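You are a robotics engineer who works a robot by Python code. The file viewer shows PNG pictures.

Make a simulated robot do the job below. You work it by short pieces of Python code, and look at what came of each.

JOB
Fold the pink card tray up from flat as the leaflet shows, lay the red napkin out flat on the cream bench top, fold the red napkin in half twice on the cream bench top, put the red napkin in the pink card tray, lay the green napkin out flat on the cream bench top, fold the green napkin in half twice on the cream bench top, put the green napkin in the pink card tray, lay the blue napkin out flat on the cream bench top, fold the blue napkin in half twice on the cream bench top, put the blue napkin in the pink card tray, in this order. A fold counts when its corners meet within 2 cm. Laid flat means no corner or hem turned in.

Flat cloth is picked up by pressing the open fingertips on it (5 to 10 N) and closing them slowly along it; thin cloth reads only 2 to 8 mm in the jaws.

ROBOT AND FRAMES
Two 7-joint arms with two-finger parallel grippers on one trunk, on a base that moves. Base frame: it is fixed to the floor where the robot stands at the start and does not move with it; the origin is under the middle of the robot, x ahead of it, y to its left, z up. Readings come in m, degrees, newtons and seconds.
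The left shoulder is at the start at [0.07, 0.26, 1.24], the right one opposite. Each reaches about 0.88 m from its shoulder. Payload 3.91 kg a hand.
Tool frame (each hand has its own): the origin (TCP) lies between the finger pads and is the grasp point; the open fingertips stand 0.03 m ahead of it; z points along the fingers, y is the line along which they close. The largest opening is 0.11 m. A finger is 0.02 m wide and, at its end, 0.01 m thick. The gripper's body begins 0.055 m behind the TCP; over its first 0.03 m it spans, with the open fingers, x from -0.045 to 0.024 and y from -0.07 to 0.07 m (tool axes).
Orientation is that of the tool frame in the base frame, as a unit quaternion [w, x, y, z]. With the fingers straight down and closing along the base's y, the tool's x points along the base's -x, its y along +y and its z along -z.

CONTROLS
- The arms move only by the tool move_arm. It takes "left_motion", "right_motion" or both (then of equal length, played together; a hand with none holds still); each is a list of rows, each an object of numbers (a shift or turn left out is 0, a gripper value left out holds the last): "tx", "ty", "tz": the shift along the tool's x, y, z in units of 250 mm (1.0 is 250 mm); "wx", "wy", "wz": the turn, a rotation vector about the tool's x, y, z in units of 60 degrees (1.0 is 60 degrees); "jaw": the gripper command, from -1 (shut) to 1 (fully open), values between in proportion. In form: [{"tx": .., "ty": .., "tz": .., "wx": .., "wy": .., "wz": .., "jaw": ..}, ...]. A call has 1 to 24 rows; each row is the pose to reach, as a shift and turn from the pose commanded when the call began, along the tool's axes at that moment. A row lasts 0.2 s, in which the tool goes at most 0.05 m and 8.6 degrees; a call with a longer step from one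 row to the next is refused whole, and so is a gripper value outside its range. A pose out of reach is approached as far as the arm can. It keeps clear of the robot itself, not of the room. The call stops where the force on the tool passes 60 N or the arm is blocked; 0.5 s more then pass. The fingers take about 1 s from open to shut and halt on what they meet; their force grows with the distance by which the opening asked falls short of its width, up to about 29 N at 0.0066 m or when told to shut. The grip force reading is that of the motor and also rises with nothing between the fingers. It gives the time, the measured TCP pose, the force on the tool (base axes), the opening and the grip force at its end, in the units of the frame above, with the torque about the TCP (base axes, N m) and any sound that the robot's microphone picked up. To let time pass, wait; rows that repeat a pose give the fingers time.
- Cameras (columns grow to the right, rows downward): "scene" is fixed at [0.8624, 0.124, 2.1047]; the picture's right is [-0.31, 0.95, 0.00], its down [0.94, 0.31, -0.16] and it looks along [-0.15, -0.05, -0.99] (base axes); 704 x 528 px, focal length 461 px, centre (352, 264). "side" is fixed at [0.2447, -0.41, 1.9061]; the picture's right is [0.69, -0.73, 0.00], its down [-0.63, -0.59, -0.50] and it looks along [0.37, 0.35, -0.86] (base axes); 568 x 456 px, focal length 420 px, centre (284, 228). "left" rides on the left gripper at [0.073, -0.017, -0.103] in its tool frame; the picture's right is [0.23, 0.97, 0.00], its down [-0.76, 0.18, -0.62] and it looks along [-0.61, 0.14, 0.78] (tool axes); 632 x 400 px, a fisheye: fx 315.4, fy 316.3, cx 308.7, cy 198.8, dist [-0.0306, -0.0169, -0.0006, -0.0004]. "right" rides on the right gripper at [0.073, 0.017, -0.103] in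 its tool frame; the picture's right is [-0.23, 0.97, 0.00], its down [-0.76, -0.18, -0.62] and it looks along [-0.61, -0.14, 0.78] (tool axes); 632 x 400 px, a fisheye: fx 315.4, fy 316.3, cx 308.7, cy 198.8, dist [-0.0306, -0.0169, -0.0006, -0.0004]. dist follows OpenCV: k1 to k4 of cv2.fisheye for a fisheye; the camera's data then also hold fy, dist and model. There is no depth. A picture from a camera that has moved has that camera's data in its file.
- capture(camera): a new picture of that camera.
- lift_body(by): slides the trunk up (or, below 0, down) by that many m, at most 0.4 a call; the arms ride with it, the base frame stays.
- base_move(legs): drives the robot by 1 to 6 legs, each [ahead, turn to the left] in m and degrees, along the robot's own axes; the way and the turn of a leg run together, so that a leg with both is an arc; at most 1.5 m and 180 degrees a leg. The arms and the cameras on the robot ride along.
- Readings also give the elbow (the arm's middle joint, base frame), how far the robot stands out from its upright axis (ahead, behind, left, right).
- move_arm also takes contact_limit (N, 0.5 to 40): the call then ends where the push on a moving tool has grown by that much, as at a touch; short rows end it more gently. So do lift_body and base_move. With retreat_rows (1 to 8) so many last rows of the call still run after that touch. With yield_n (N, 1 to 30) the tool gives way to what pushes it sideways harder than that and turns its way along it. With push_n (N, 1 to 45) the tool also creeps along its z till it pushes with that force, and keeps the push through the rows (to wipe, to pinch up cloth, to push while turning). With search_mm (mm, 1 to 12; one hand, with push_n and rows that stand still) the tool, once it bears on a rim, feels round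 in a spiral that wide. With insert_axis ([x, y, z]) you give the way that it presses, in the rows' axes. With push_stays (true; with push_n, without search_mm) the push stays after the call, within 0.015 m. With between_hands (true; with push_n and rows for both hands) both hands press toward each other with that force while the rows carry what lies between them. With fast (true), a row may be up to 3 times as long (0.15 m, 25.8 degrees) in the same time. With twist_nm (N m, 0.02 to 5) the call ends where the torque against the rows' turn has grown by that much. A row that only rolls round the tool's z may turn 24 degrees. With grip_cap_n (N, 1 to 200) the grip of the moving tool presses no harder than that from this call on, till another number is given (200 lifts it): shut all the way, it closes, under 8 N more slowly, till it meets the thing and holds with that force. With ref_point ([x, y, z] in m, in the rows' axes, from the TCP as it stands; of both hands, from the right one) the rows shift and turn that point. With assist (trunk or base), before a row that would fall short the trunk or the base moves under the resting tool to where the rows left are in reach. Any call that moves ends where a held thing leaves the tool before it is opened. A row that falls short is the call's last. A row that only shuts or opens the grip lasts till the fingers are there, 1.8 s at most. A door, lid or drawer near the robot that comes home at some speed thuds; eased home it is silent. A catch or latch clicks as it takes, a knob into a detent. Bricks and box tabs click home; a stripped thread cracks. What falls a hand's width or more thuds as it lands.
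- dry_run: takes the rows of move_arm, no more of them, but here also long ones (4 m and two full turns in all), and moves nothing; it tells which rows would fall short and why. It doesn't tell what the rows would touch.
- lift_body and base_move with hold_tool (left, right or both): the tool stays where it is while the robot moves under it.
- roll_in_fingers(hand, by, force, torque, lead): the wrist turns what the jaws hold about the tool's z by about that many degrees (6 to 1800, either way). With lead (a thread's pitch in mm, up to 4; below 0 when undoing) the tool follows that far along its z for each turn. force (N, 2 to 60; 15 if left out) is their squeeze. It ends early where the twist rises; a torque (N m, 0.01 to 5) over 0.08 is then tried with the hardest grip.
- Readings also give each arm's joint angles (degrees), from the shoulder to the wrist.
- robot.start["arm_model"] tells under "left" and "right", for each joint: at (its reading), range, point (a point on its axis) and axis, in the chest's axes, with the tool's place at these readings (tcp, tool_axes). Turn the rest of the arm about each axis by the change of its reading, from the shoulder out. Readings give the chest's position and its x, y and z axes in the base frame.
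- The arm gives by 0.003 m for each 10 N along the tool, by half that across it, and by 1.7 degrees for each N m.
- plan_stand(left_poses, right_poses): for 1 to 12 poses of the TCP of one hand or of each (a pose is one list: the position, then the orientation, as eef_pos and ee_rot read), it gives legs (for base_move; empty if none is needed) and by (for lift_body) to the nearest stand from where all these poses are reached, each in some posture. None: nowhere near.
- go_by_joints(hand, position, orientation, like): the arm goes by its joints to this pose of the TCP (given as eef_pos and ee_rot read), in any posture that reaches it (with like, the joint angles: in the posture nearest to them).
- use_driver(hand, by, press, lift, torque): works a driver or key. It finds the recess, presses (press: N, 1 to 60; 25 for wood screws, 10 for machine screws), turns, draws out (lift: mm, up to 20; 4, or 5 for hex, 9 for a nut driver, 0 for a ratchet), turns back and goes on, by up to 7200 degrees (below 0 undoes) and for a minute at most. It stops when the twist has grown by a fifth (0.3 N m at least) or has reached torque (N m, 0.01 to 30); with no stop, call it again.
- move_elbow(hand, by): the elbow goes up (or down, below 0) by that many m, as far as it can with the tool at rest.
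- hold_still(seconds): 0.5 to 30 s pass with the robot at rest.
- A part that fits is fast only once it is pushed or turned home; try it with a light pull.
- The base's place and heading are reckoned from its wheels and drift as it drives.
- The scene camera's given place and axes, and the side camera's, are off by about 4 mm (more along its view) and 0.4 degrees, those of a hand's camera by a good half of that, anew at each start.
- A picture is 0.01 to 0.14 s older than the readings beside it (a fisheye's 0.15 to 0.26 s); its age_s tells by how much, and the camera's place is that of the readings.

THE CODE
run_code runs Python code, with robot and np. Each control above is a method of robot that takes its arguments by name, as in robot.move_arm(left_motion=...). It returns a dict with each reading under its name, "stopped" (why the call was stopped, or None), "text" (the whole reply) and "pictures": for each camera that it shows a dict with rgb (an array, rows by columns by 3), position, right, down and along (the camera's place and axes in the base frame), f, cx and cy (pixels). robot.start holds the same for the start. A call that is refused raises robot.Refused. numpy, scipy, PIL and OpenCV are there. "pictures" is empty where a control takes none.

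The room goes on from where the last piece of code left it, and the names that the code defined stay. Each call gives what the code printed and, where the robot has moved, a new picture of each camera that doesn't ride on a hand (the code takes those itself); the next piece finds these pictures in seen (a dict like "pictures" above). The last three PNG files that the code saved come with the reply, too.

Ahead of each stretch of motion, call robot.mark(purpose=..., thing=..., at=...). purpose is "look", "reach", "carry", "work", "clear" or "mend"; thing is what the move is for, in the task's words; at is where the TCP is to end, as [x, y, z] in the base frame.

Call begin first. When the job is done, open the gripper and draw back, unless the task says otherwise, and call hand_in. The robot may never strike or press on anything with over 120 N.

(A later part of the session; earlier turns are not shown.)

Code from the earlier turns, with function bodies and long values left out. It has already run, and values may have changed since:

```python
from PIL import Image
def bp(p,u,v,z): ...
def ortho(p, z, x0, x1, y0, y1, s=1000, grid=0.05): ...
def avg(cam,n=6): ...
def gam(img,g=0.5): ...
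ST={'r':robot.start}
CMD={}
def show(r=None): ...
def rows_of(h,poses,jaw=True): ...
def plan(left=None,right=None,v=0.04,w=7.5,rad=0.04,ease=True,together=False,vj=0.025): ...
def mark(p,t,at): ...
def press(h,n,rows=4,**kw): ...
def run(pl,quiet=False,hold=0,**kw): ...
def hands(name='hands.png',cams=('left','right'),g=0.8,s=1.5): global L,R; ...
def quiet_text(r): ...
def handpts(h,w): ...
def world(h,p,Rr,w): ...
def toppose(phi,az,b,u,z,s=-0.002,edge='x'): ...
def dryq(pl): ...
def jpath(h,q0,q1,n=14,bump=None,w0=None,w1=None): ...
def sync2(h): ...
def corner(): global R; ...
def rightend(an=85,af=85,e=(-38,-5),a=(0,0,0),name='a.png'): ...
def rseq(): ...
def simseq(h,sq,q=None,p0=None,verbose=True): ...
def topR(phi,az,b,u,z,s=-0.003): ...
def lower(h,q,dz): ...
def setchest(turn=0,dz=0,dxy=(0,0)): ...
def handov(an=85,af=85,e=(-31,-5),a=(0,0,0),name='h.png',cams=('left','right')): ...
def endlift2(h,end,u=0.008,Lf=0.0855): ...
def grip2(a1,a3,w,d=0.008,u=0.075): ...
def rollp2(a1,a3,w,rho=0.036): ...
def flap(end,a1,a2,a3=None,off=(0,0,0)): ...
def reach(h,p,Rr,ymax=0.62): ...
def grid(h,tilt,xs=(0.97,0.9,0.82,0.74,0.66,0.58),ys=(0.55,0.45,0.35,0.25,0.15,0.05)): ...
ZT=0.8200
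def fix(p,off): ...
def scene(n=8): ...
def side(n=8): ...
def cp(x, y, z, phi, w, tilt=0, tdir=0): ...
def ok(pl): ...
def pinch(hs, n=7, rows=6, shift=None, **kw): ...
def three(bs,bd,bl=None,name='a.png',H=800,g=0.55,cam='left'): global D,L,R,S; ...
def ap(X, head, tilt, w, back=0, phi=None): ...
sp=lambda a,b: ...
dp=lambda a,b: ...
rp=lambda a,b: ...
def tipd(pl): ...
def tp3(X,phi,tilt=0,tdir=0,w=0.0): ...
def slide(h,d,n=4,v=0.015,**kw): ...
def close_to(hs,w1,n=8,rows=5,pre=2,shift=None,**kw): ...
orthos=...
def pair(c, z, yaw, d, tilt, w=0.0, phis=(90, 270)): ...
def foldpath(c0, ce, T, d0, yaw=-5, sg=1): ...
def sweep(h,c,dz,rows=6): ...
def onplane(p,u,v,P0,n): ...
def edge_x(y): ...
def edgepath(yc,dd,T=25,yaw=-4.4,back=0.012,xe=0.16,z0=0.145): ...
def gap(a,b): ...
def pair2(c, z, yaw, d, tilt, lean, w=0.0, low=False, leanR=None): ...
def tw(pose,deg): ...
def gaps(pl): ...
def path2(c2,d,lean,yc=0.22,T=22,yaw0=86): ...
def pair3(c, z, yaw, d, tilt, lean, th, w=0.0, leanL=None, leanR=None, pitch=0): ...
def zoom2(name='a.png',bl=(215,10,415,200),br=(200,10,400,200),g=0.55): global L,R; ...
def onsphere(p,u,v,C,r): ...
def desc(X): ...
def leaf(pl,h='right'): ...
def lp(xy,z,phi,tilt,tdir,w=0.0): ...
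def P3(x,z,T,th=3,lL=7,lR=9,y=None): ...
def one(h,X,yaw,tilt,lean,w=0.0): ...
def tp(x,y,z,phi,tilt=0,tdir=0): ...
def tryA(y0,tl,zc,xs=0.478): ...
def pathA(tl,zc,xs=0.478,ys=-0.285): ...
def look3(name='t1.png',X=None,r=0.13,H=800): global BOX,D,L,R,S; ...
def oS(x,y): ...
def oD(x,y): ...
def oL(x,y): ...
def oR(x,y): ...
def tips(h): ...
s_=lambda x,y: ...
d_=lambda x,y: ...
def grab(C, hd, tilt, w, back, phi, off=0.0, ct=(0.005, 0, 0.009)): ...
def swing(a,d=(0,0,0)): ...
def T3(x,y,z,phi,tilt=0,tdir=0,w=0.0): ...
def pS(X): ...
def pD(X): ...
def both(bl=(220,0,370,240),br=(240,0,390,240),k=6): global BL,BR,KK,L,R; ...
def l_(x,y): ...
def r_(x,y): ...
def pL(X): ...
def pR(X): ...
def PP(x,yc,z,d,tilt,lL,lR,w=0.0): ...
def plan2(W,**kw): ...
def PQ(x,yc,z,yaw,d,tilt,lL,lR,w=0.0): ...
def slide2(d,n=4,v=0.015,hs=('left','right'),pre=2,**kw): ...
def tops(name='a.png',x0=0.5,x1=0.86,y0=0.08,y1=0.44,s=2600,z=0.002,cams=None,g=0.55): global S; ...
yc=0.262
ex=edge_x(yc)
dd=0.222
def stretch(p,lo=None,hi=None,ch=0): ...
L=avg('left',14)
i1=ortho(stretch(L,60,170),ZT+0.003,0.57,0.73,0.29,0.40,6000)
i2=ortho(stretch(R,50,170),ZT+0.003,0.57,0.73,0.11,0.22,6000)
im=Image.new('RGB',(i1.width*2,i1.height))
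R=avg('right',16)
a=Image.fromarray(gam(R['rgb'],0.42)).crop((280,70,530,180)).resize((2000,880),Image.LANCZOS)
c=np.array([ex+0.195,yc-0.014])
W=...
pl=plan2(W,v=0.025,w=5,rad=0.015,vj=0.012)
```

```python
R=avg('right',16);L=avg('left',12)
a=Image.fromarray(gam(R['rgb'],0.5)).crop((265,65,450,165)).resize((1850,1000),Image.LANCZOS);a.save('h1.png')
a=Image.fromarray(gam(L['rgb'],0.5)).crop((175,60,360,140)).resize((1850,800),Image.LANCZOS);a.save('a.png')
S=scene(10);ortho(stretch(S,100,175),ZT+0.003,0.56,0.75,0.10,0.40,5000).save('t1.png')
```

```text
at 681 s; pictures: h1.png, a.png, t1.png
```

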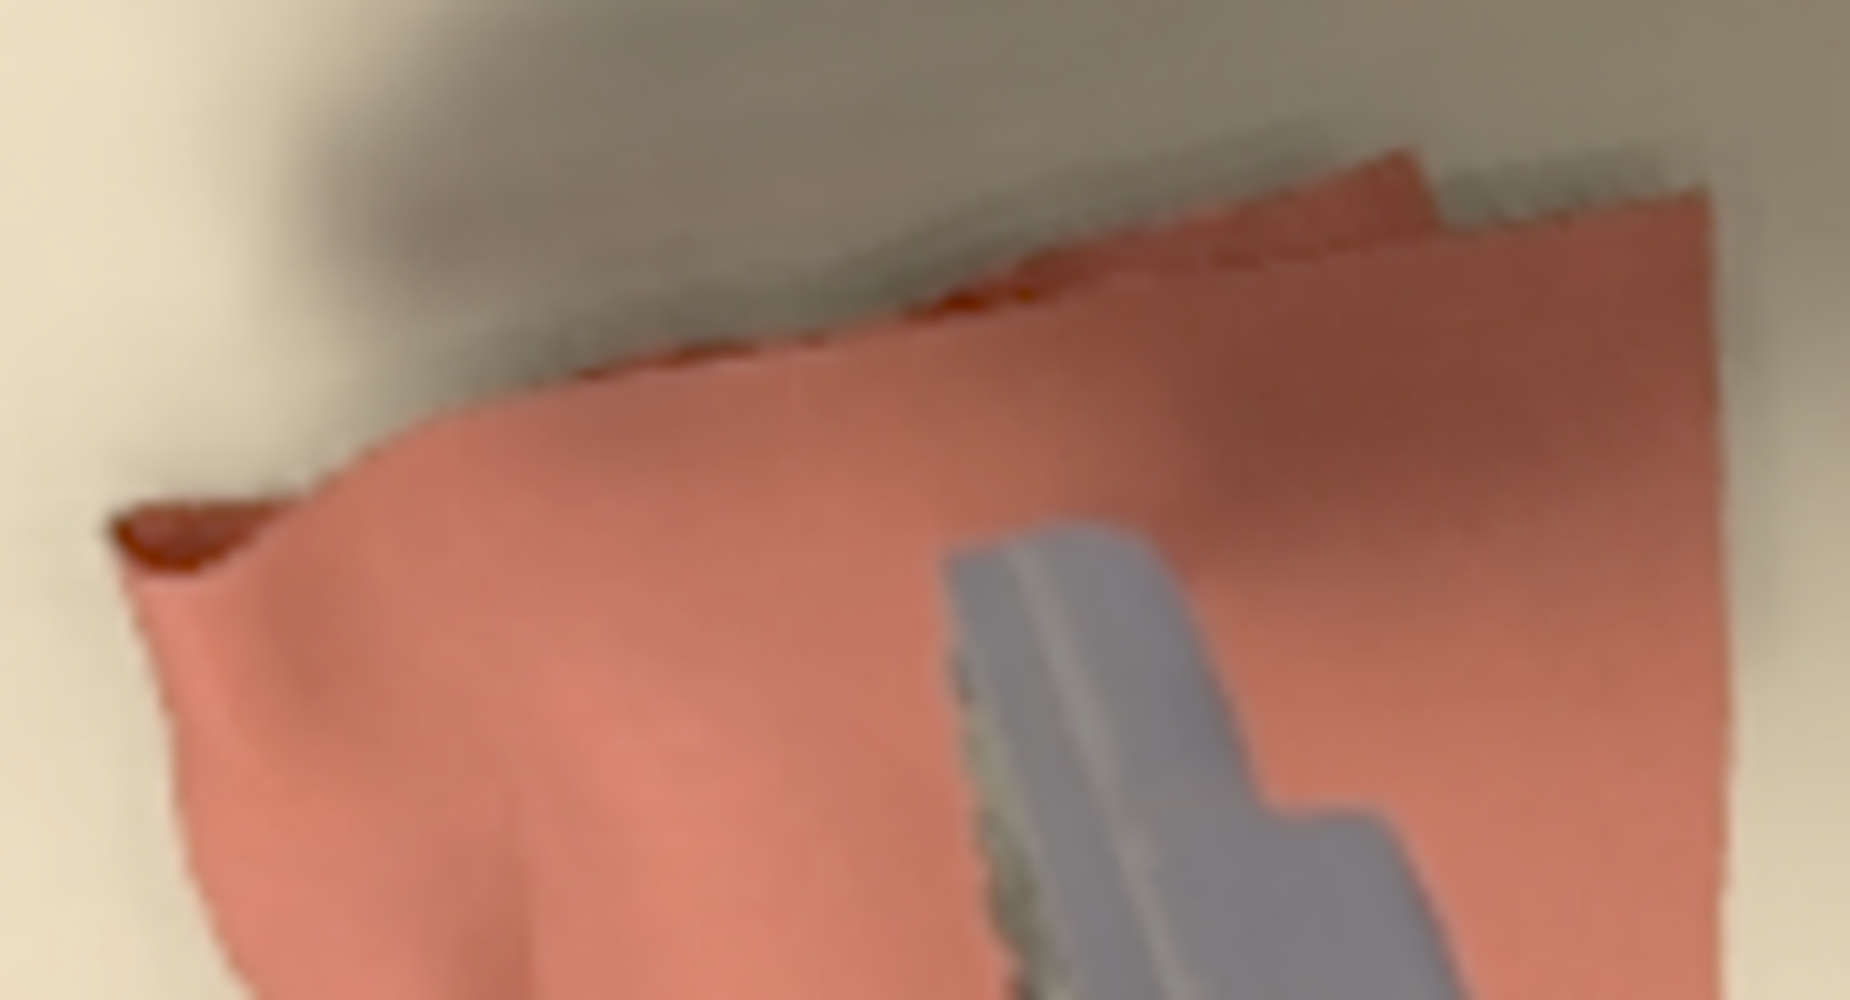

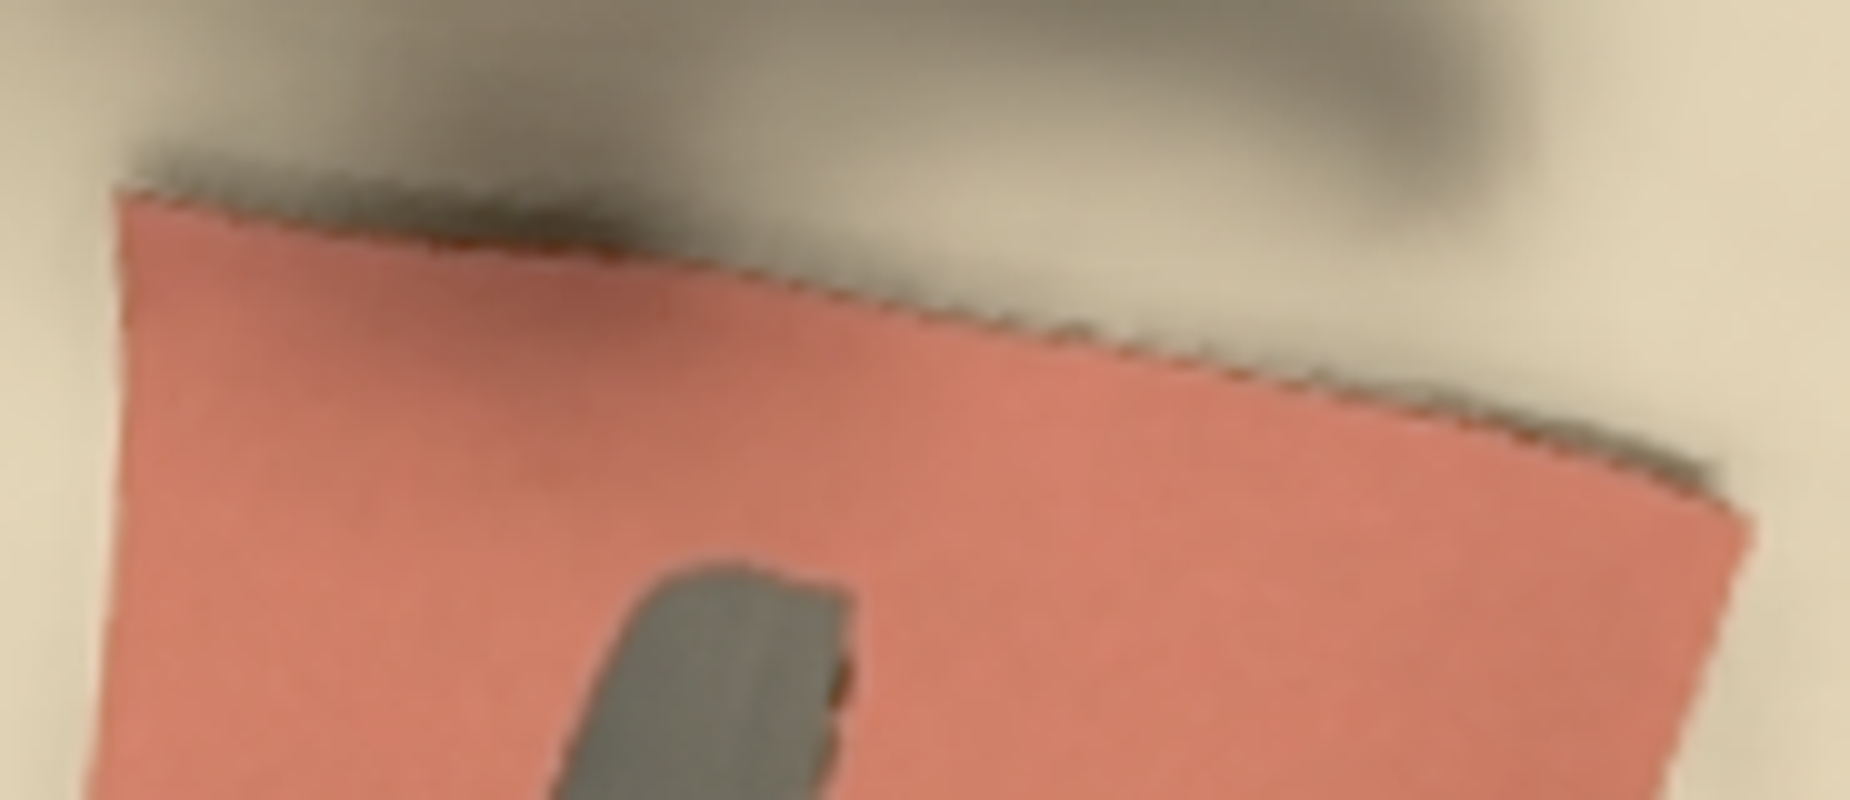

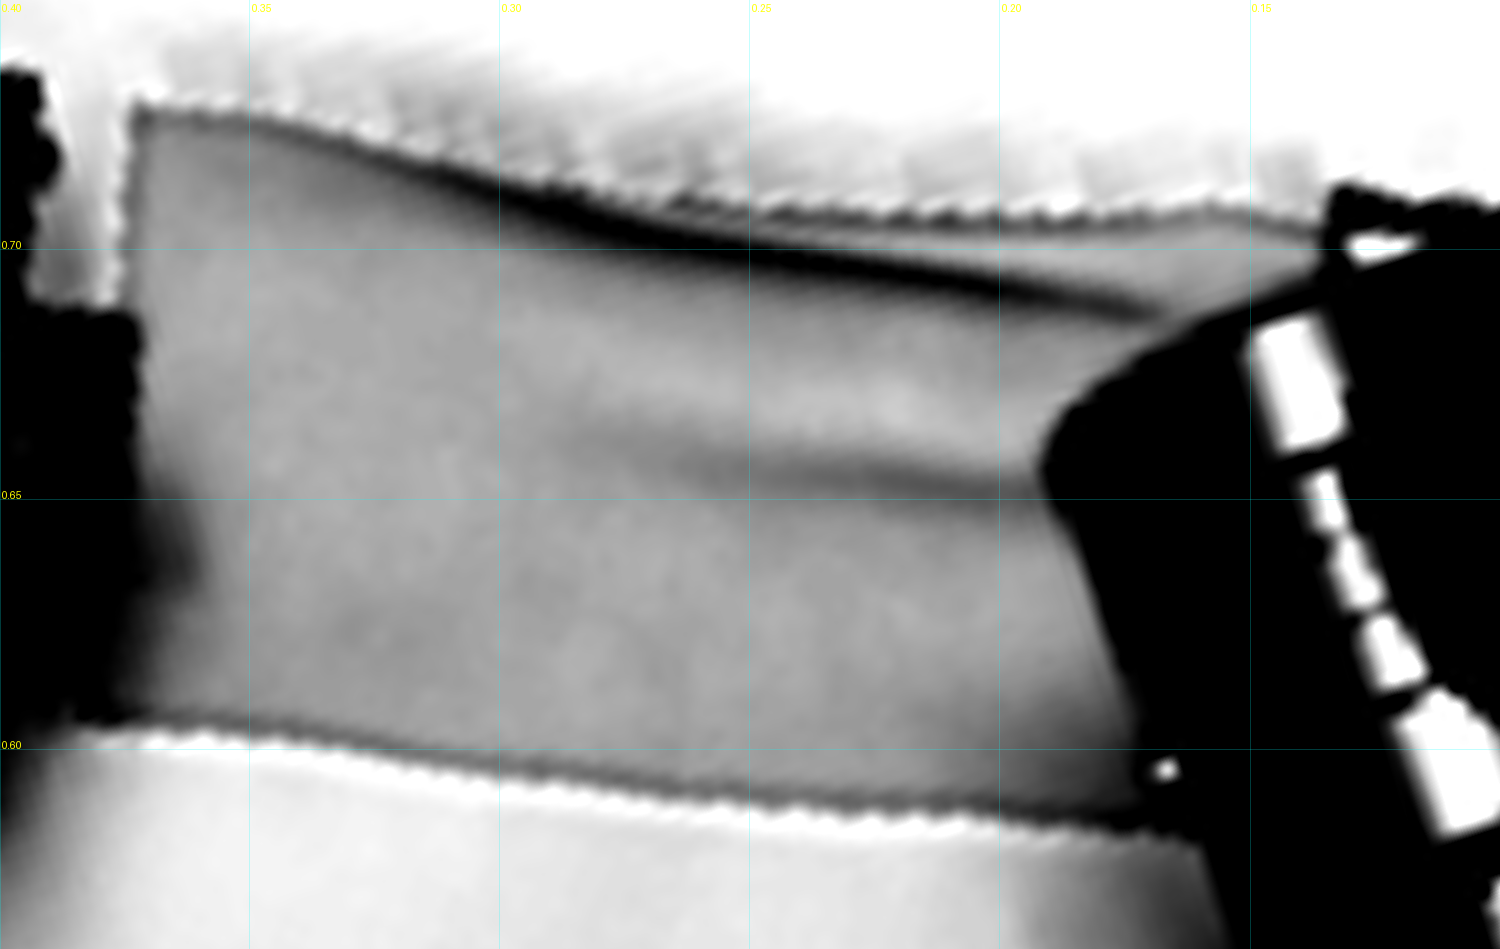

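```python
r1=cp(0.6385,0.143,0.006,268,0.088)
pl=plan(right=[cp(0.640,0.140,0.035,268,0.088),r1],v=0.03)
if ok(pl):
    mark('mend','red napkin',r1[0]);run(pl,quiet=True)
    close_to('right',0.066,8,4,pre=3,shift={'right':[0.011,0,0]});show()
R=avg('right',10);Image.fromarray(gam(R['rgb'],0.5)).crop((120,20,520,240)).resize((1800,990),Image.LANCZOS).save('h1.png');print(tips('right'))
```

```text
t 684.7 stopped None {}
left [0.6971 0.3826 0.9407] z [-0.01   0.002 -1.   ] phi 85.4 F [0.5, -0.5, -0.9] w 0.05 g 0.0 
    q [83.6, 21.4, -116.7, 100.3, -62.7, -10.4, 59.7] el [0.6135, 0.569, 1.3152]
right [0.6476 0.1416 0.8523] z [-0.    -0.006 -1.   ] phi -91.8 F [-1.7, 0.2, 8.5] w 0.064 g 0.1 
    q [71.1, 1.7, -121.9, 96.8, -60.0, -22.5, 109.6] el [0.7533, -0.0331, 1.2323]
[0.6476 0.1414 0.8223]
at 685 s; pictures: scene, side, h1.png
```

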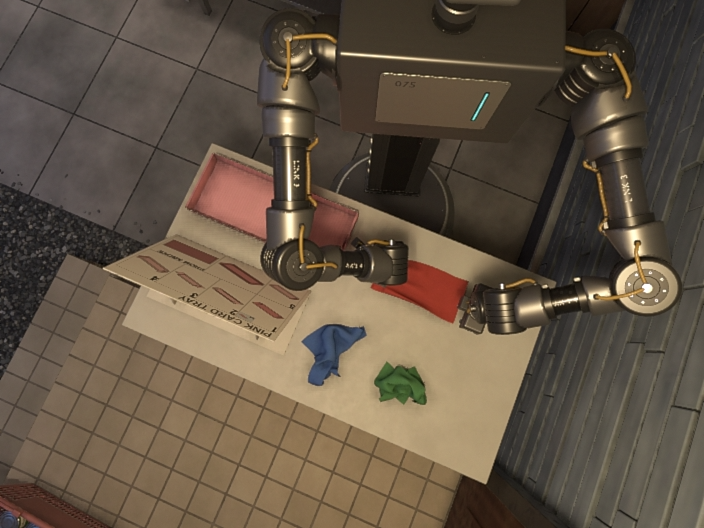

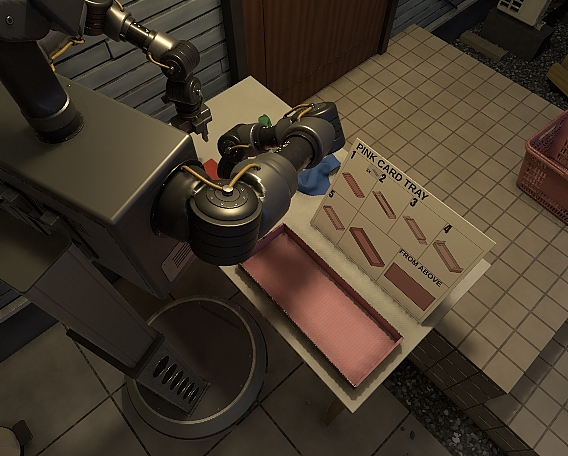

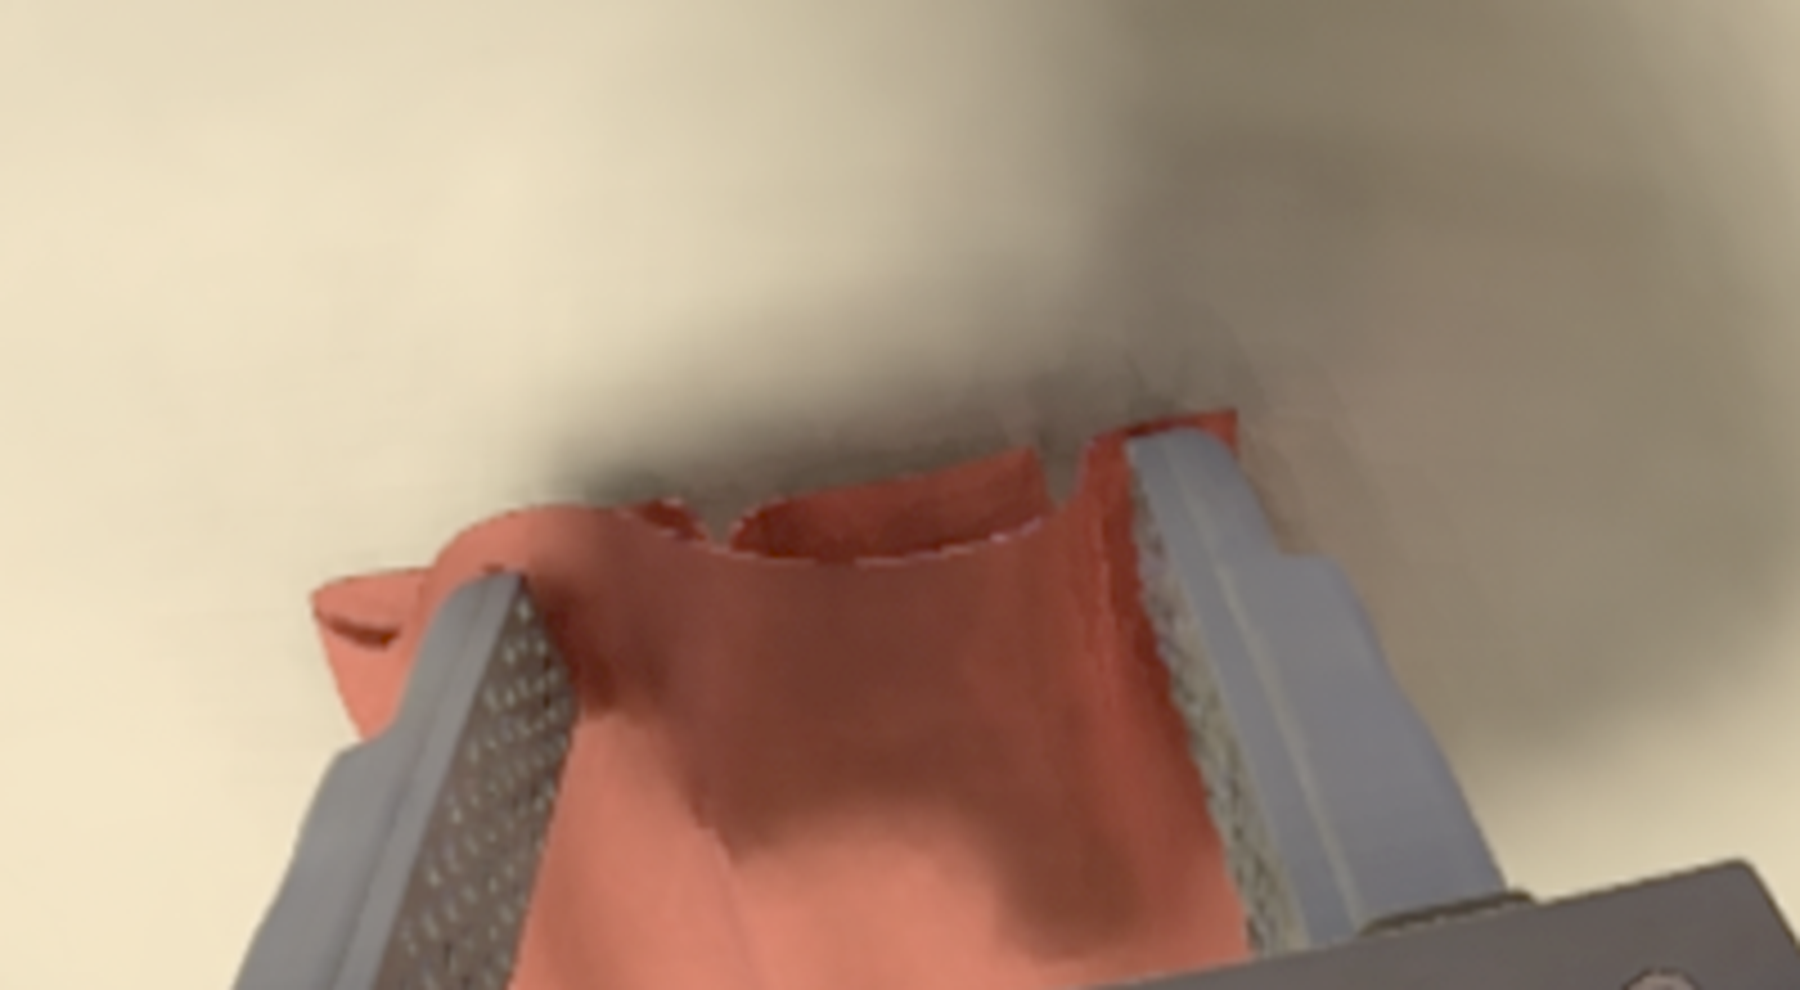

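```python
close_to('right',0.090,8,3,pre=0,shift={'right':[-0.012,0,0]})
pl=plan(right=[cp(0.637,0.142,0.022,268,0.088),cp(0.685,0.142,0.024,268,0.012),cp(0.691,0.142,0.012,268,0.004)],v=0.025,rad=0.01)
run(pl)
R=avg('right',10);Image.fromarray(gam(R['rgb'],0.5)).crop((180,20,580,240)).resize((1800,990),Image.LANCZOS).save('h1.png');print(tips('right'))
hands('t1.png');orthos('a.png',0.55,0.76,0.09,0.41,2000)
```

```text
t 687.4 stopped None {}
left [0.6976 0.3836 0.939 ] z [-0.01   0.002 -1.   ] phi 85.4 F [-0.5, 0.9, 0.2] w 0.05 g 0.1 
    q [83.7, 21.4, -116.7, 100.4, -62.7, -10.4, 59.7] el [0.6135, 0.569, 1.3152]
right [0.6904 0.1397 0.8607] z [-0.004 -0.004 -1.   ] phi -92.1 F [0.2, -0.4, -0.6] w 0.0042 g 0.0 
    q [73.0, 4.5, -119.9, 92.8, -59.6, -18.2, 103.4] el [0.7611, -0.0502, 1.2471]
[0.6903 0.1396 0.8307]
at 687 s; pictures: scene, side, h1.png, t1.png, a.png
```

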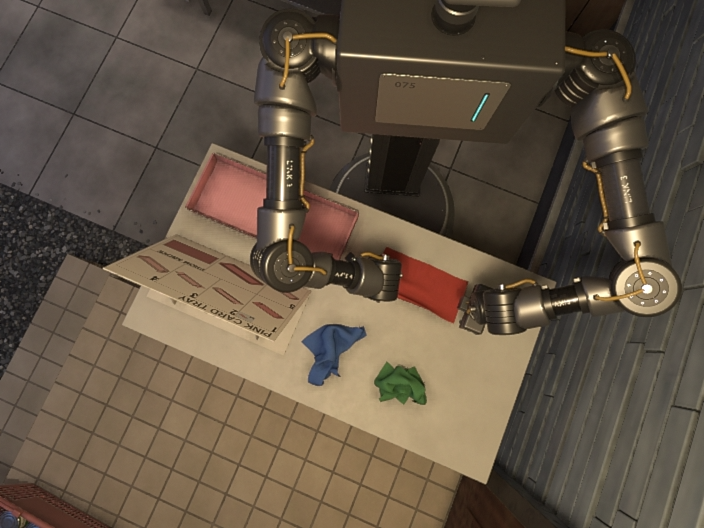

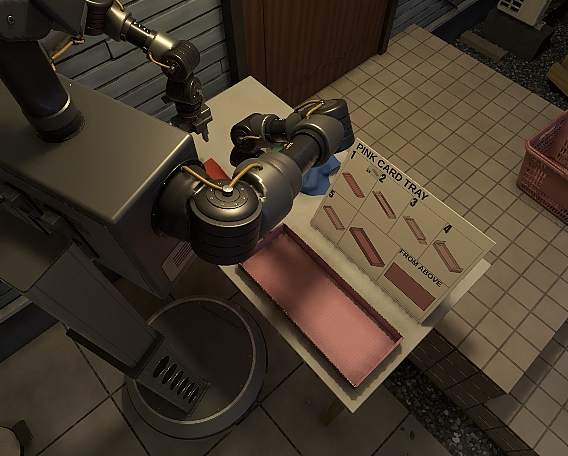

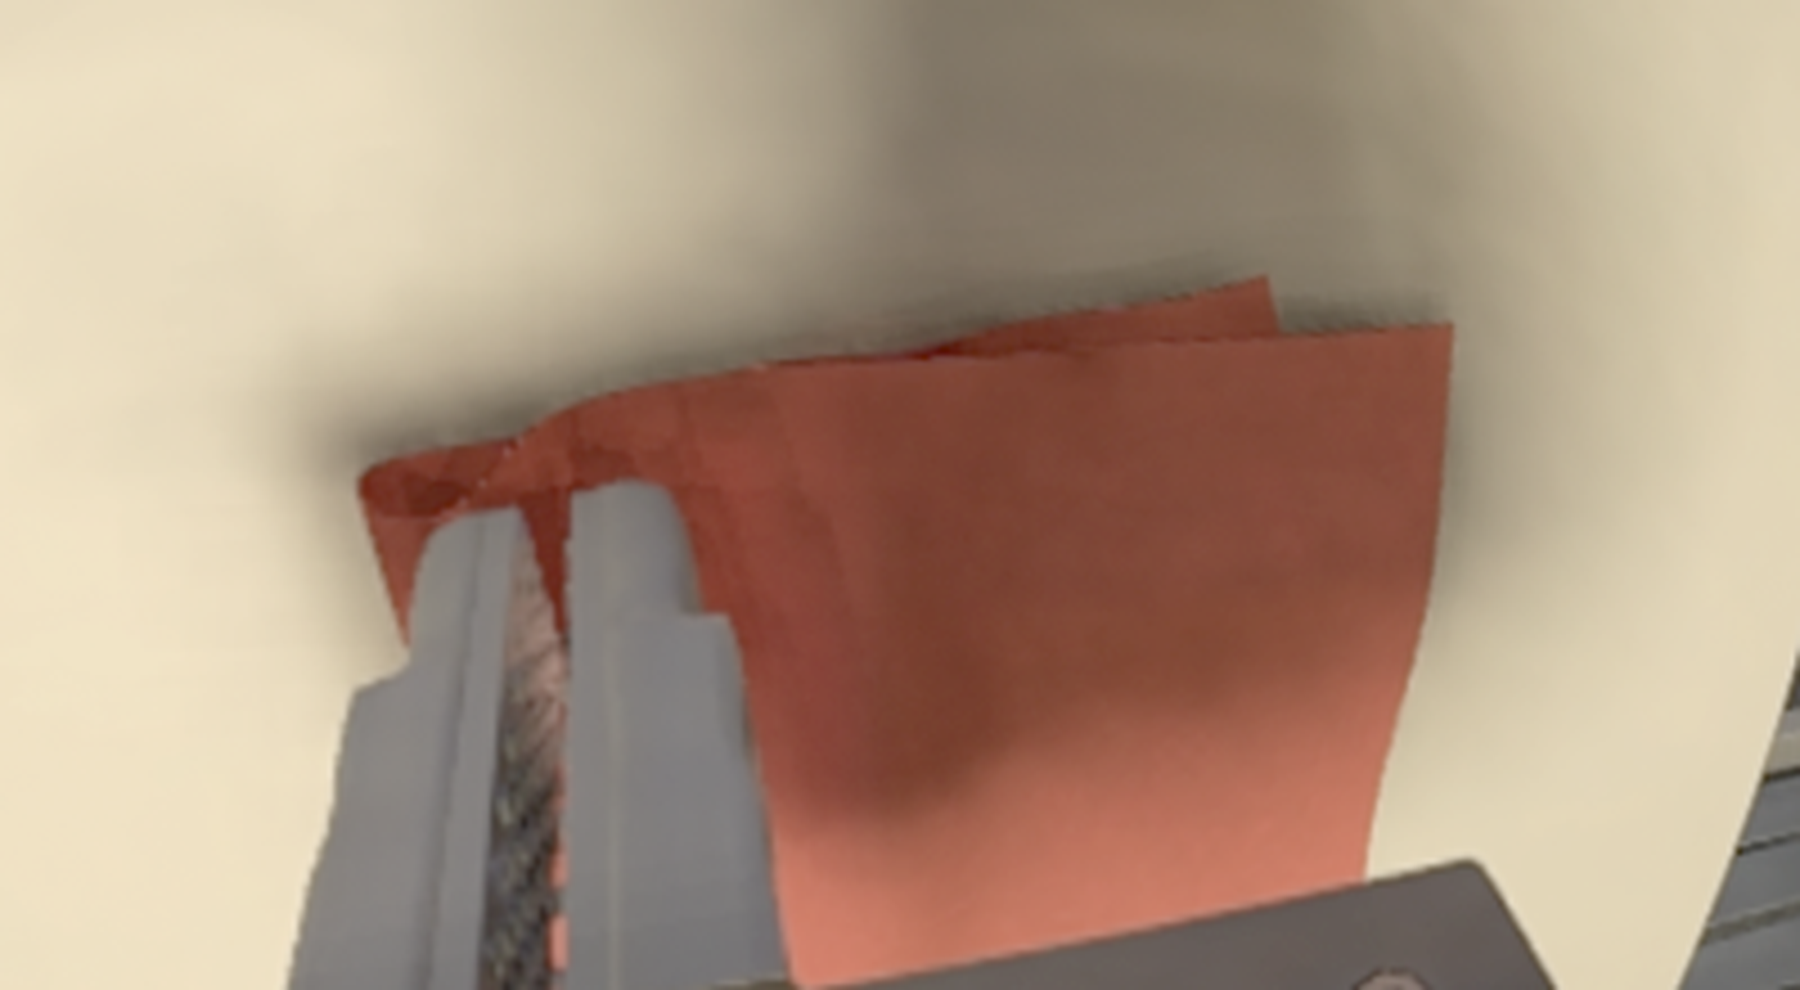

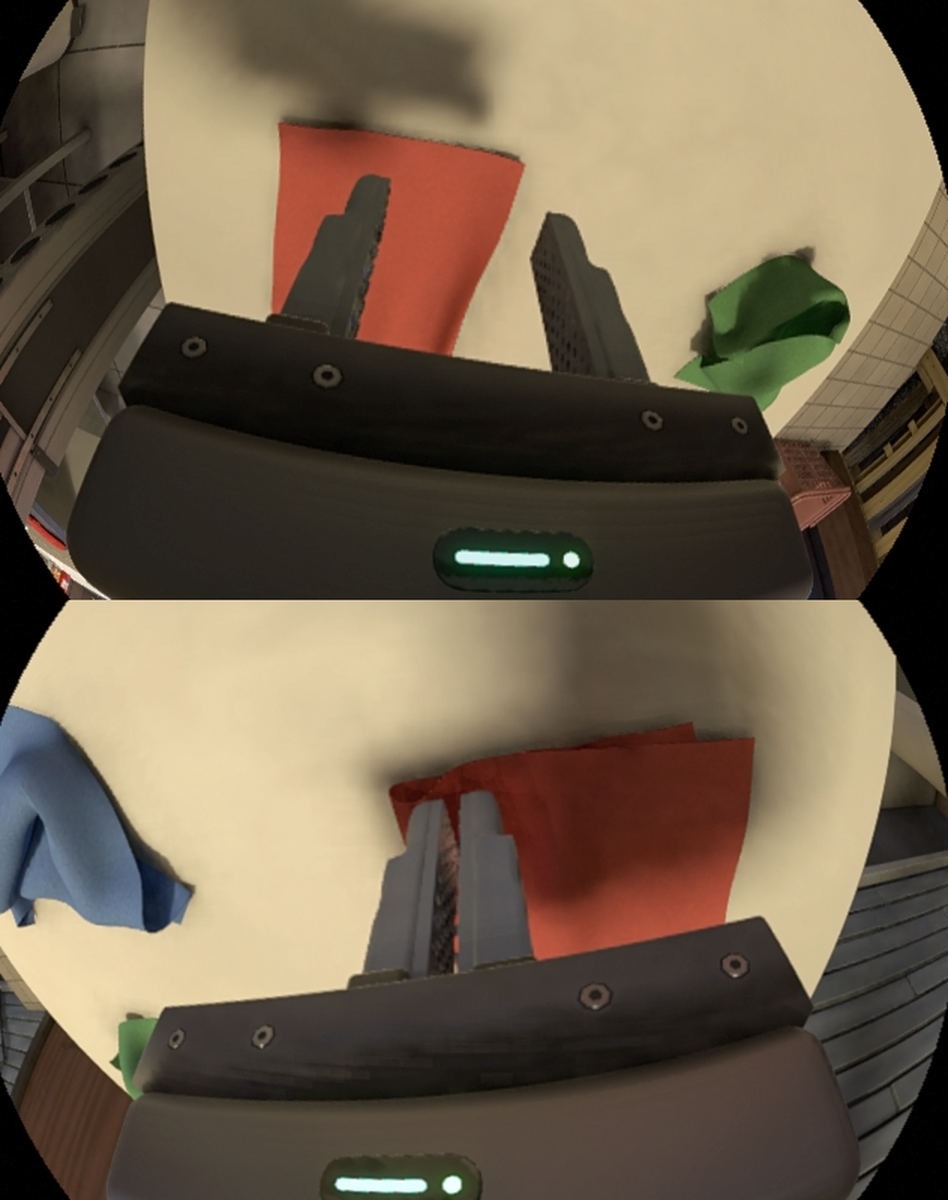

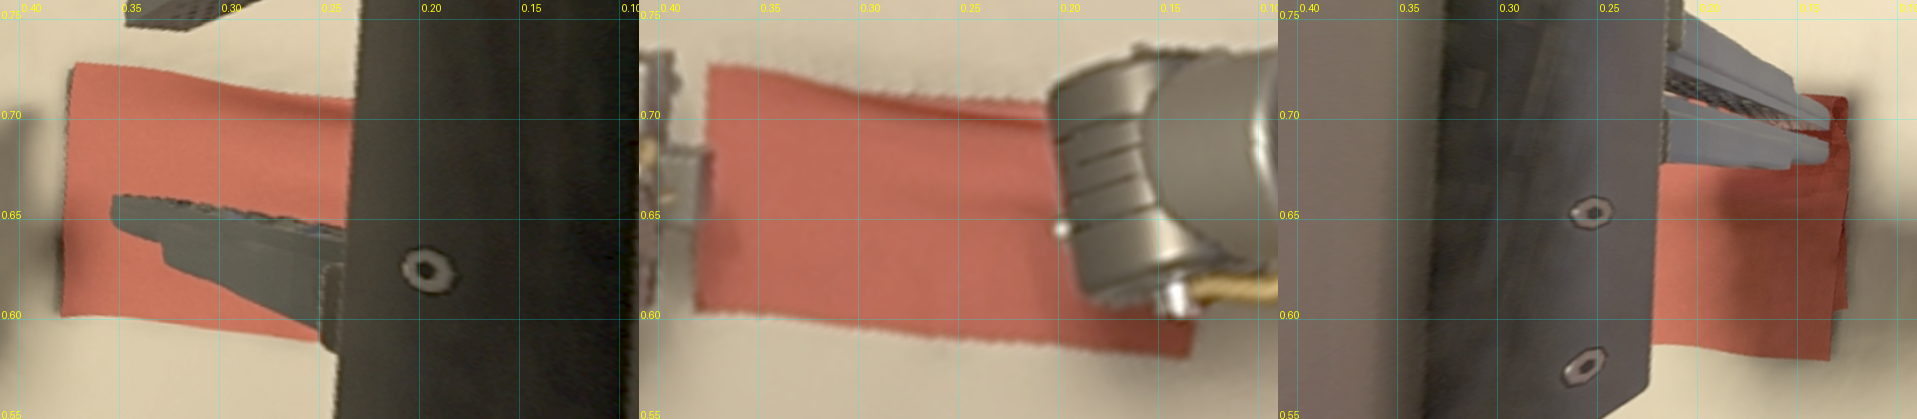

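```python
def pinpose(A,al,w,z,tau,phi0=270):
    u=np.array([np.cos(np.radians(al)),np.sin(np.radians(al))]);c=np.array(A)+u*(w+0.015)/2
    return cp(c[0],c[1],z,phi0+al,w,tau,al)
for nm,px in (('bottom',(1268,276)),('top',(1453,324))):
    print(nm,bp(R,180+px[0]/4.5,20+px[1]/4.5,ZT+0.001))
A=(0.6075,0.1195)
r1=pinpose(A,18,0.035,0.007,1.5)
pl=plan(right=[cp(0.675,0.14,0.024,275,0.015),pinpose((0.612,0.1205),17,0.035,0.02,1.5),r1],v=0.025,rad=0.01)
if ok(pl):
    mark('mend','red napkin',r1[0]);run(pl)
R=avg('right',10);Image.fromarray(gam(R['rgb'],0.5)).crop((180,40,480,220)).resize((1800,1080),Image.LANCZOS).save('h1.png');print(tips('right'))
print([k for k in ST['r'] if 'torq' in k],ST['r'].get('right_contact_torque'))
```

```text
bottom [0.6052 0.1254 0.821 ]
top [0.5789 0.1346 0.821 ]
t 688.8 stopped None {}
left [0.6977 0.3836 0.939 ] z [-0.01   0.002 -1.   ] phi 85.4 F [0.3, -0.8, 0.2] w 0.05 g 0.1 
    q [83.8, 21.4, -116.7, 100.5, -62.8, -10.3, 59.8] el [0.6117, 0.5692, 1.3177]
right [0.63   0.1241 0.8555] z [ 0.023  0.011 -1.   ] phi -71.9 F [0.5, 0.0, -0.3] w 0.0354 g 0.1 
    q [72.1, 2.4, -124.9, 103.6, -58.8, -27.0, 95.1] el [0.7567, -0.0361, 1.2378]
[0.6307 0.1244 0.8255]
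['left_wrist_torque', 'right_wrist_torque'] None
at 689 s; pictures: scene, side, h1.png
```

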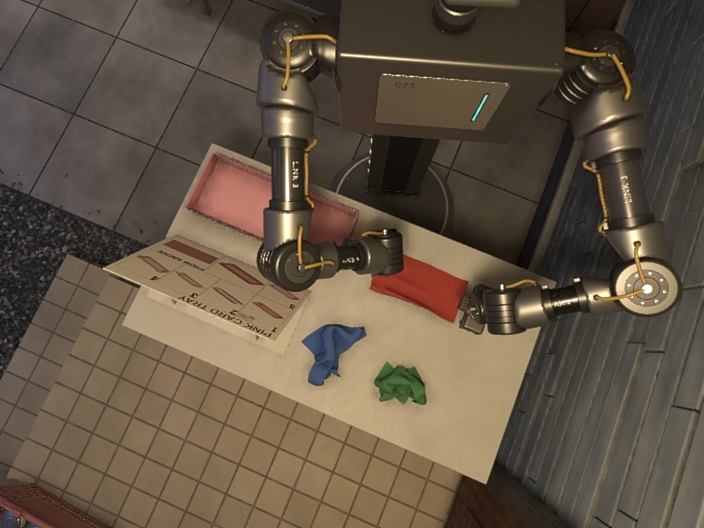

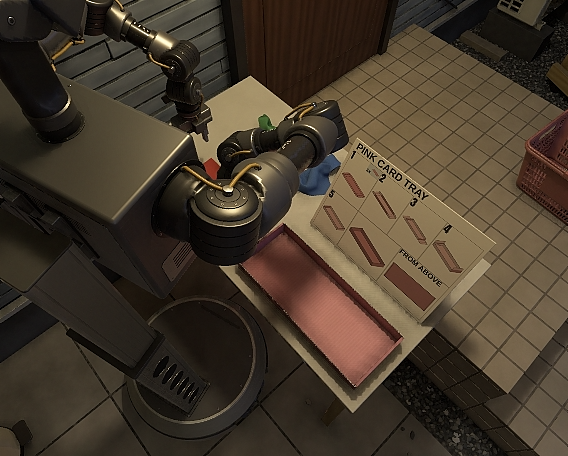

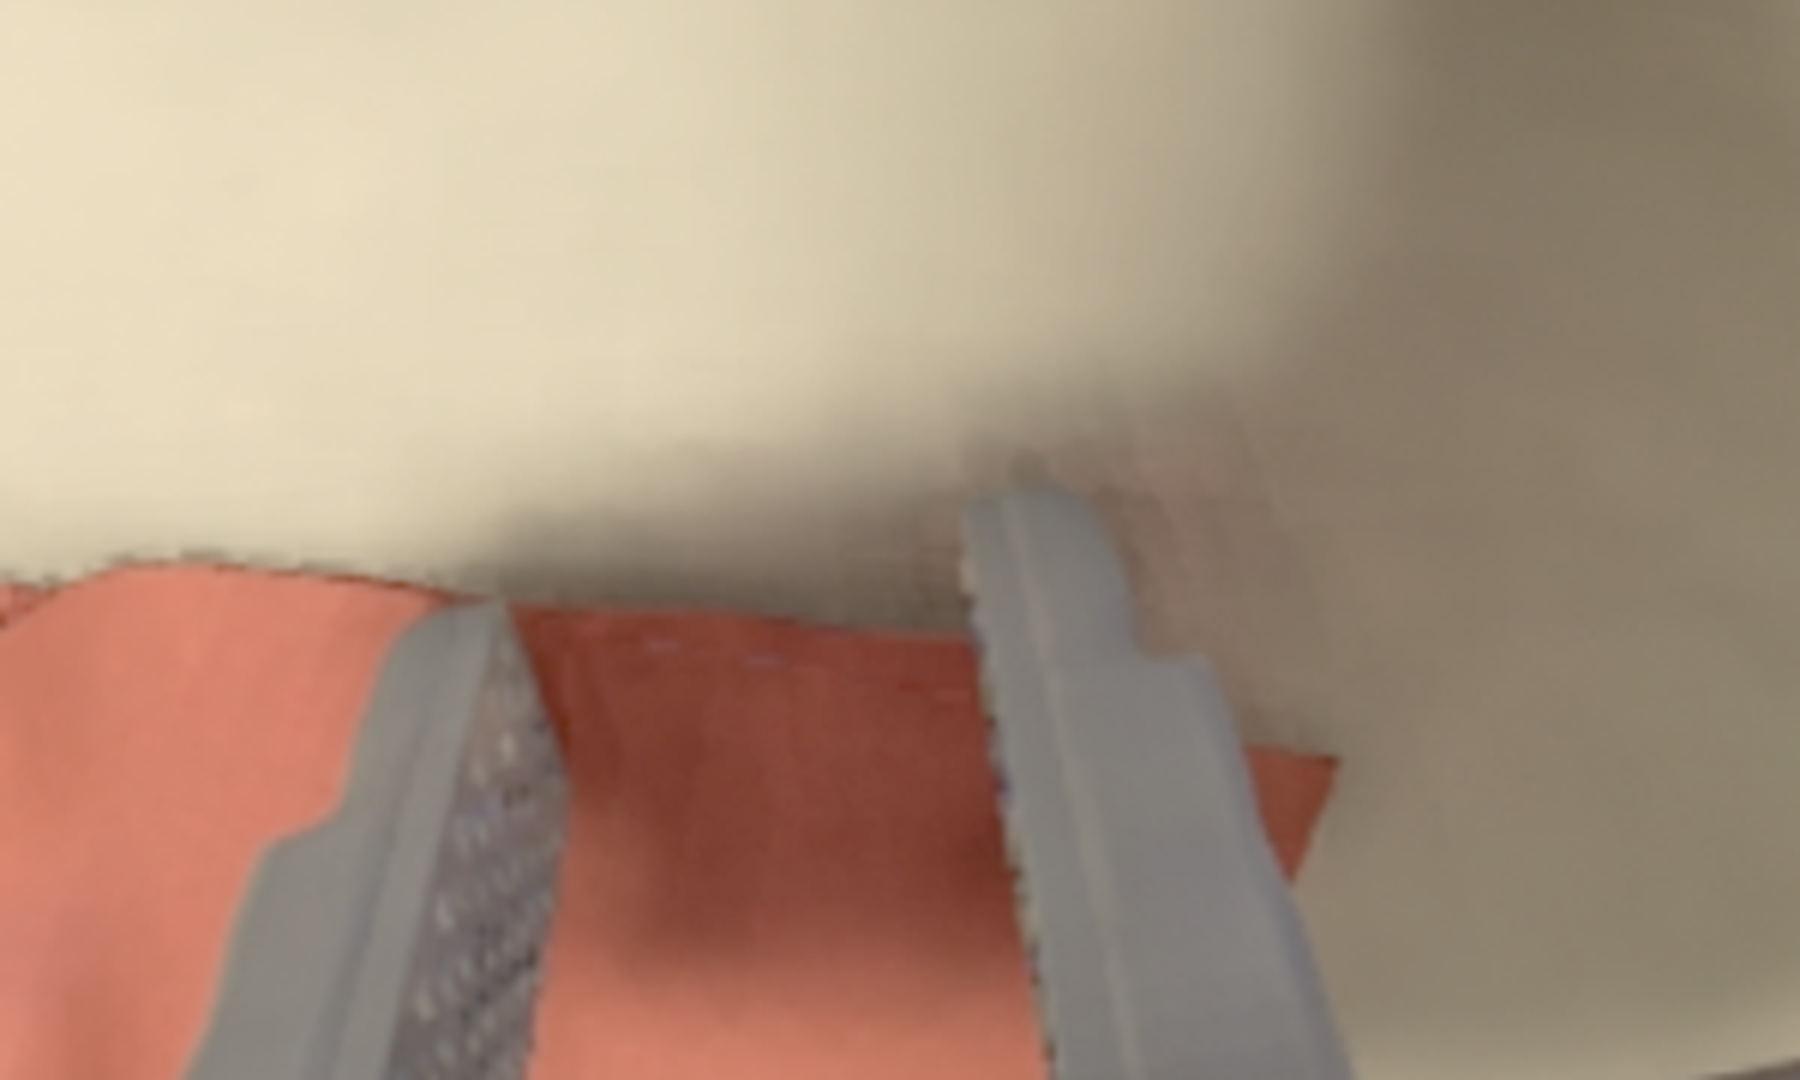

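```python
A=(0.608,0.1205)
mark('mend','red napkin',pinpose(A,12,0.06,0.002,1.2)[0])
r1=pinpose(A,18,0.035,0.002,1.5);run(plan(right=[r1],v=0.01),quiet=True);press('right',7,3)
print(tips('right'),ST['r']['right_contact_force'],ST['r']['right_wrist_torque'])
R=avg('right',10);Image.fromarray(gam(R['rgb'],0.5)).crop((180,40,480,220)).resize((1800,1080),Image.LANCZOS).save('h1.png')
```

```text
>> stops so far: 2, the hardest at 84 N
[0.6323 0.1262 0.821 ] [0.7, -0.6, 6.9] [0.02, 0.09, 0.01]
at 691 s; pictures: scene, side, h1.png
```

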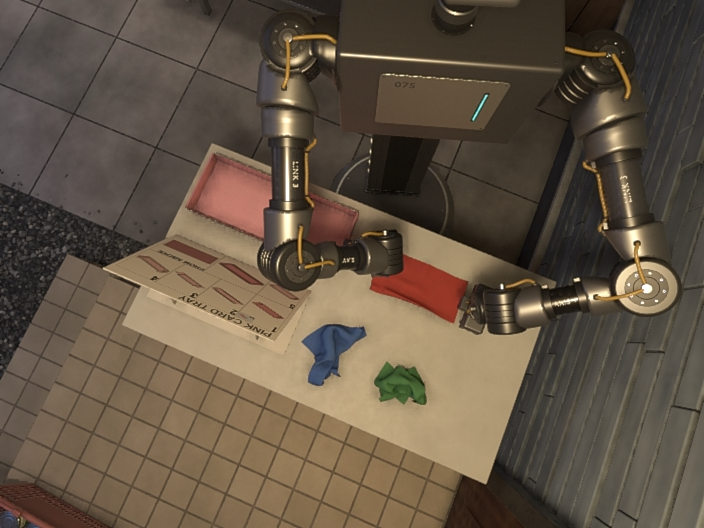

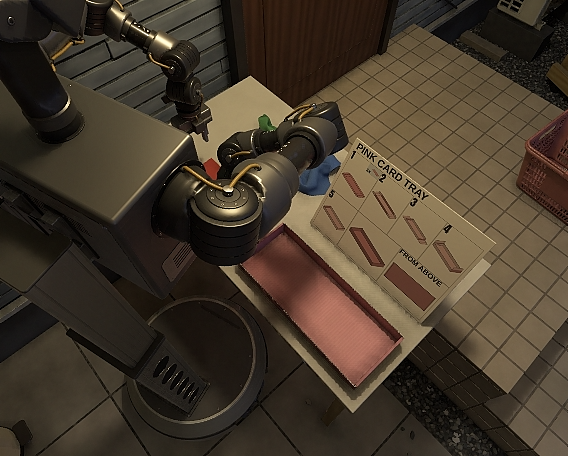

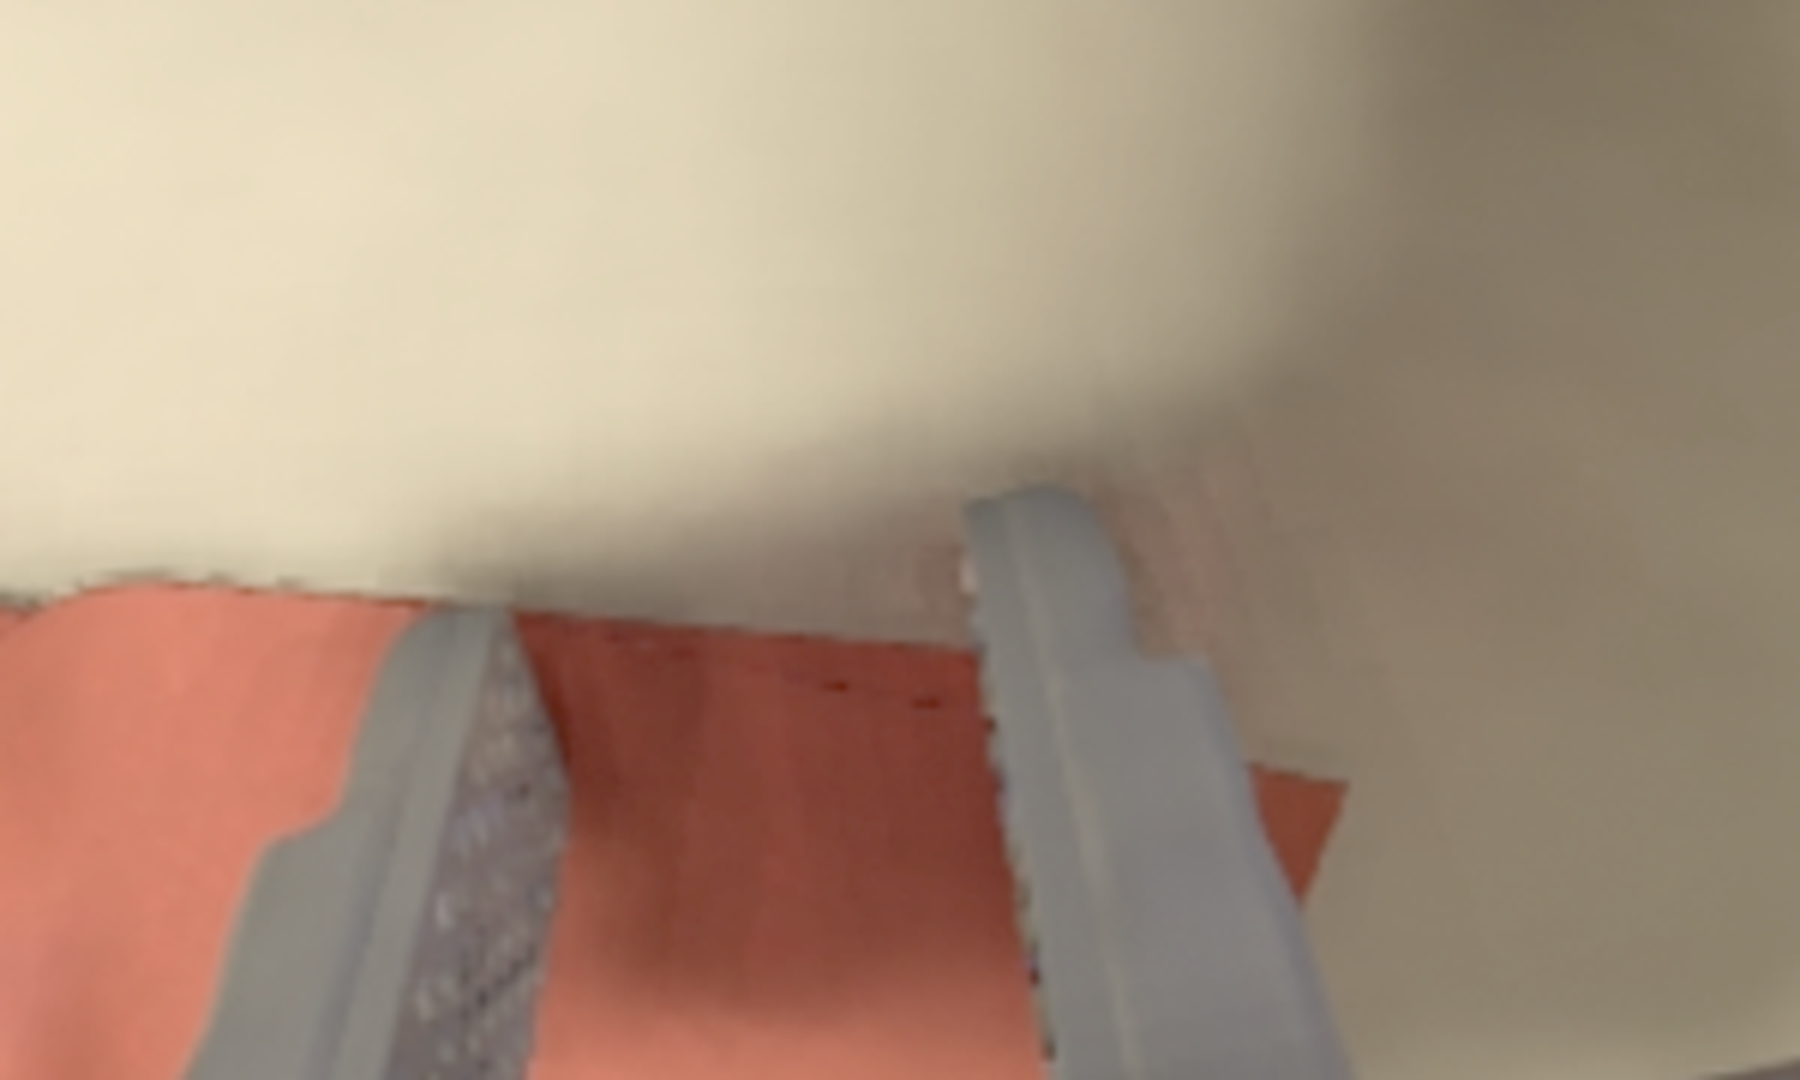

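```python
def relseq(h,poses):
    # poses[0] stands for the present pose; returns the others moved to match it
    p,Rr,w=CMD[h];dR=Rr*poses[0][1].inv();return [(p+(q[0]-poses[0][0]),dR*q[1],q[2]) for q in poses[1:]]
k=5
ps=[pinpose(A,18-6.5*i/k,0.035+0.026*i/k,0.002,1.5-0.9*i/k) for i in range(k+1)]
seq=relseq('right',ps)
r=robot.move_arm(right_motion=rows_of('right',seq),push_n=7);ST['r']=r;CMD['right'][2]=0.061;sync2('right');print(quiet_text(r))
print(tips('right'),r['right_contact_force'],r['right_wrist_torque'],r['right_width'])
R=avg('right',10);Image.fromarray(gam(R['rgb'],0.5)).crop((120,40,480,240)).resize((1800,1000),Image.LANCZOS).save('h1.png')
```

```text
[]
[0.6446 0.1254 0.8219] [-1.6, 0.2, 6.1] [0.04, -0.05, 0.04] 0.0613
at 692 s; pictures: scene, side, h1.png
```

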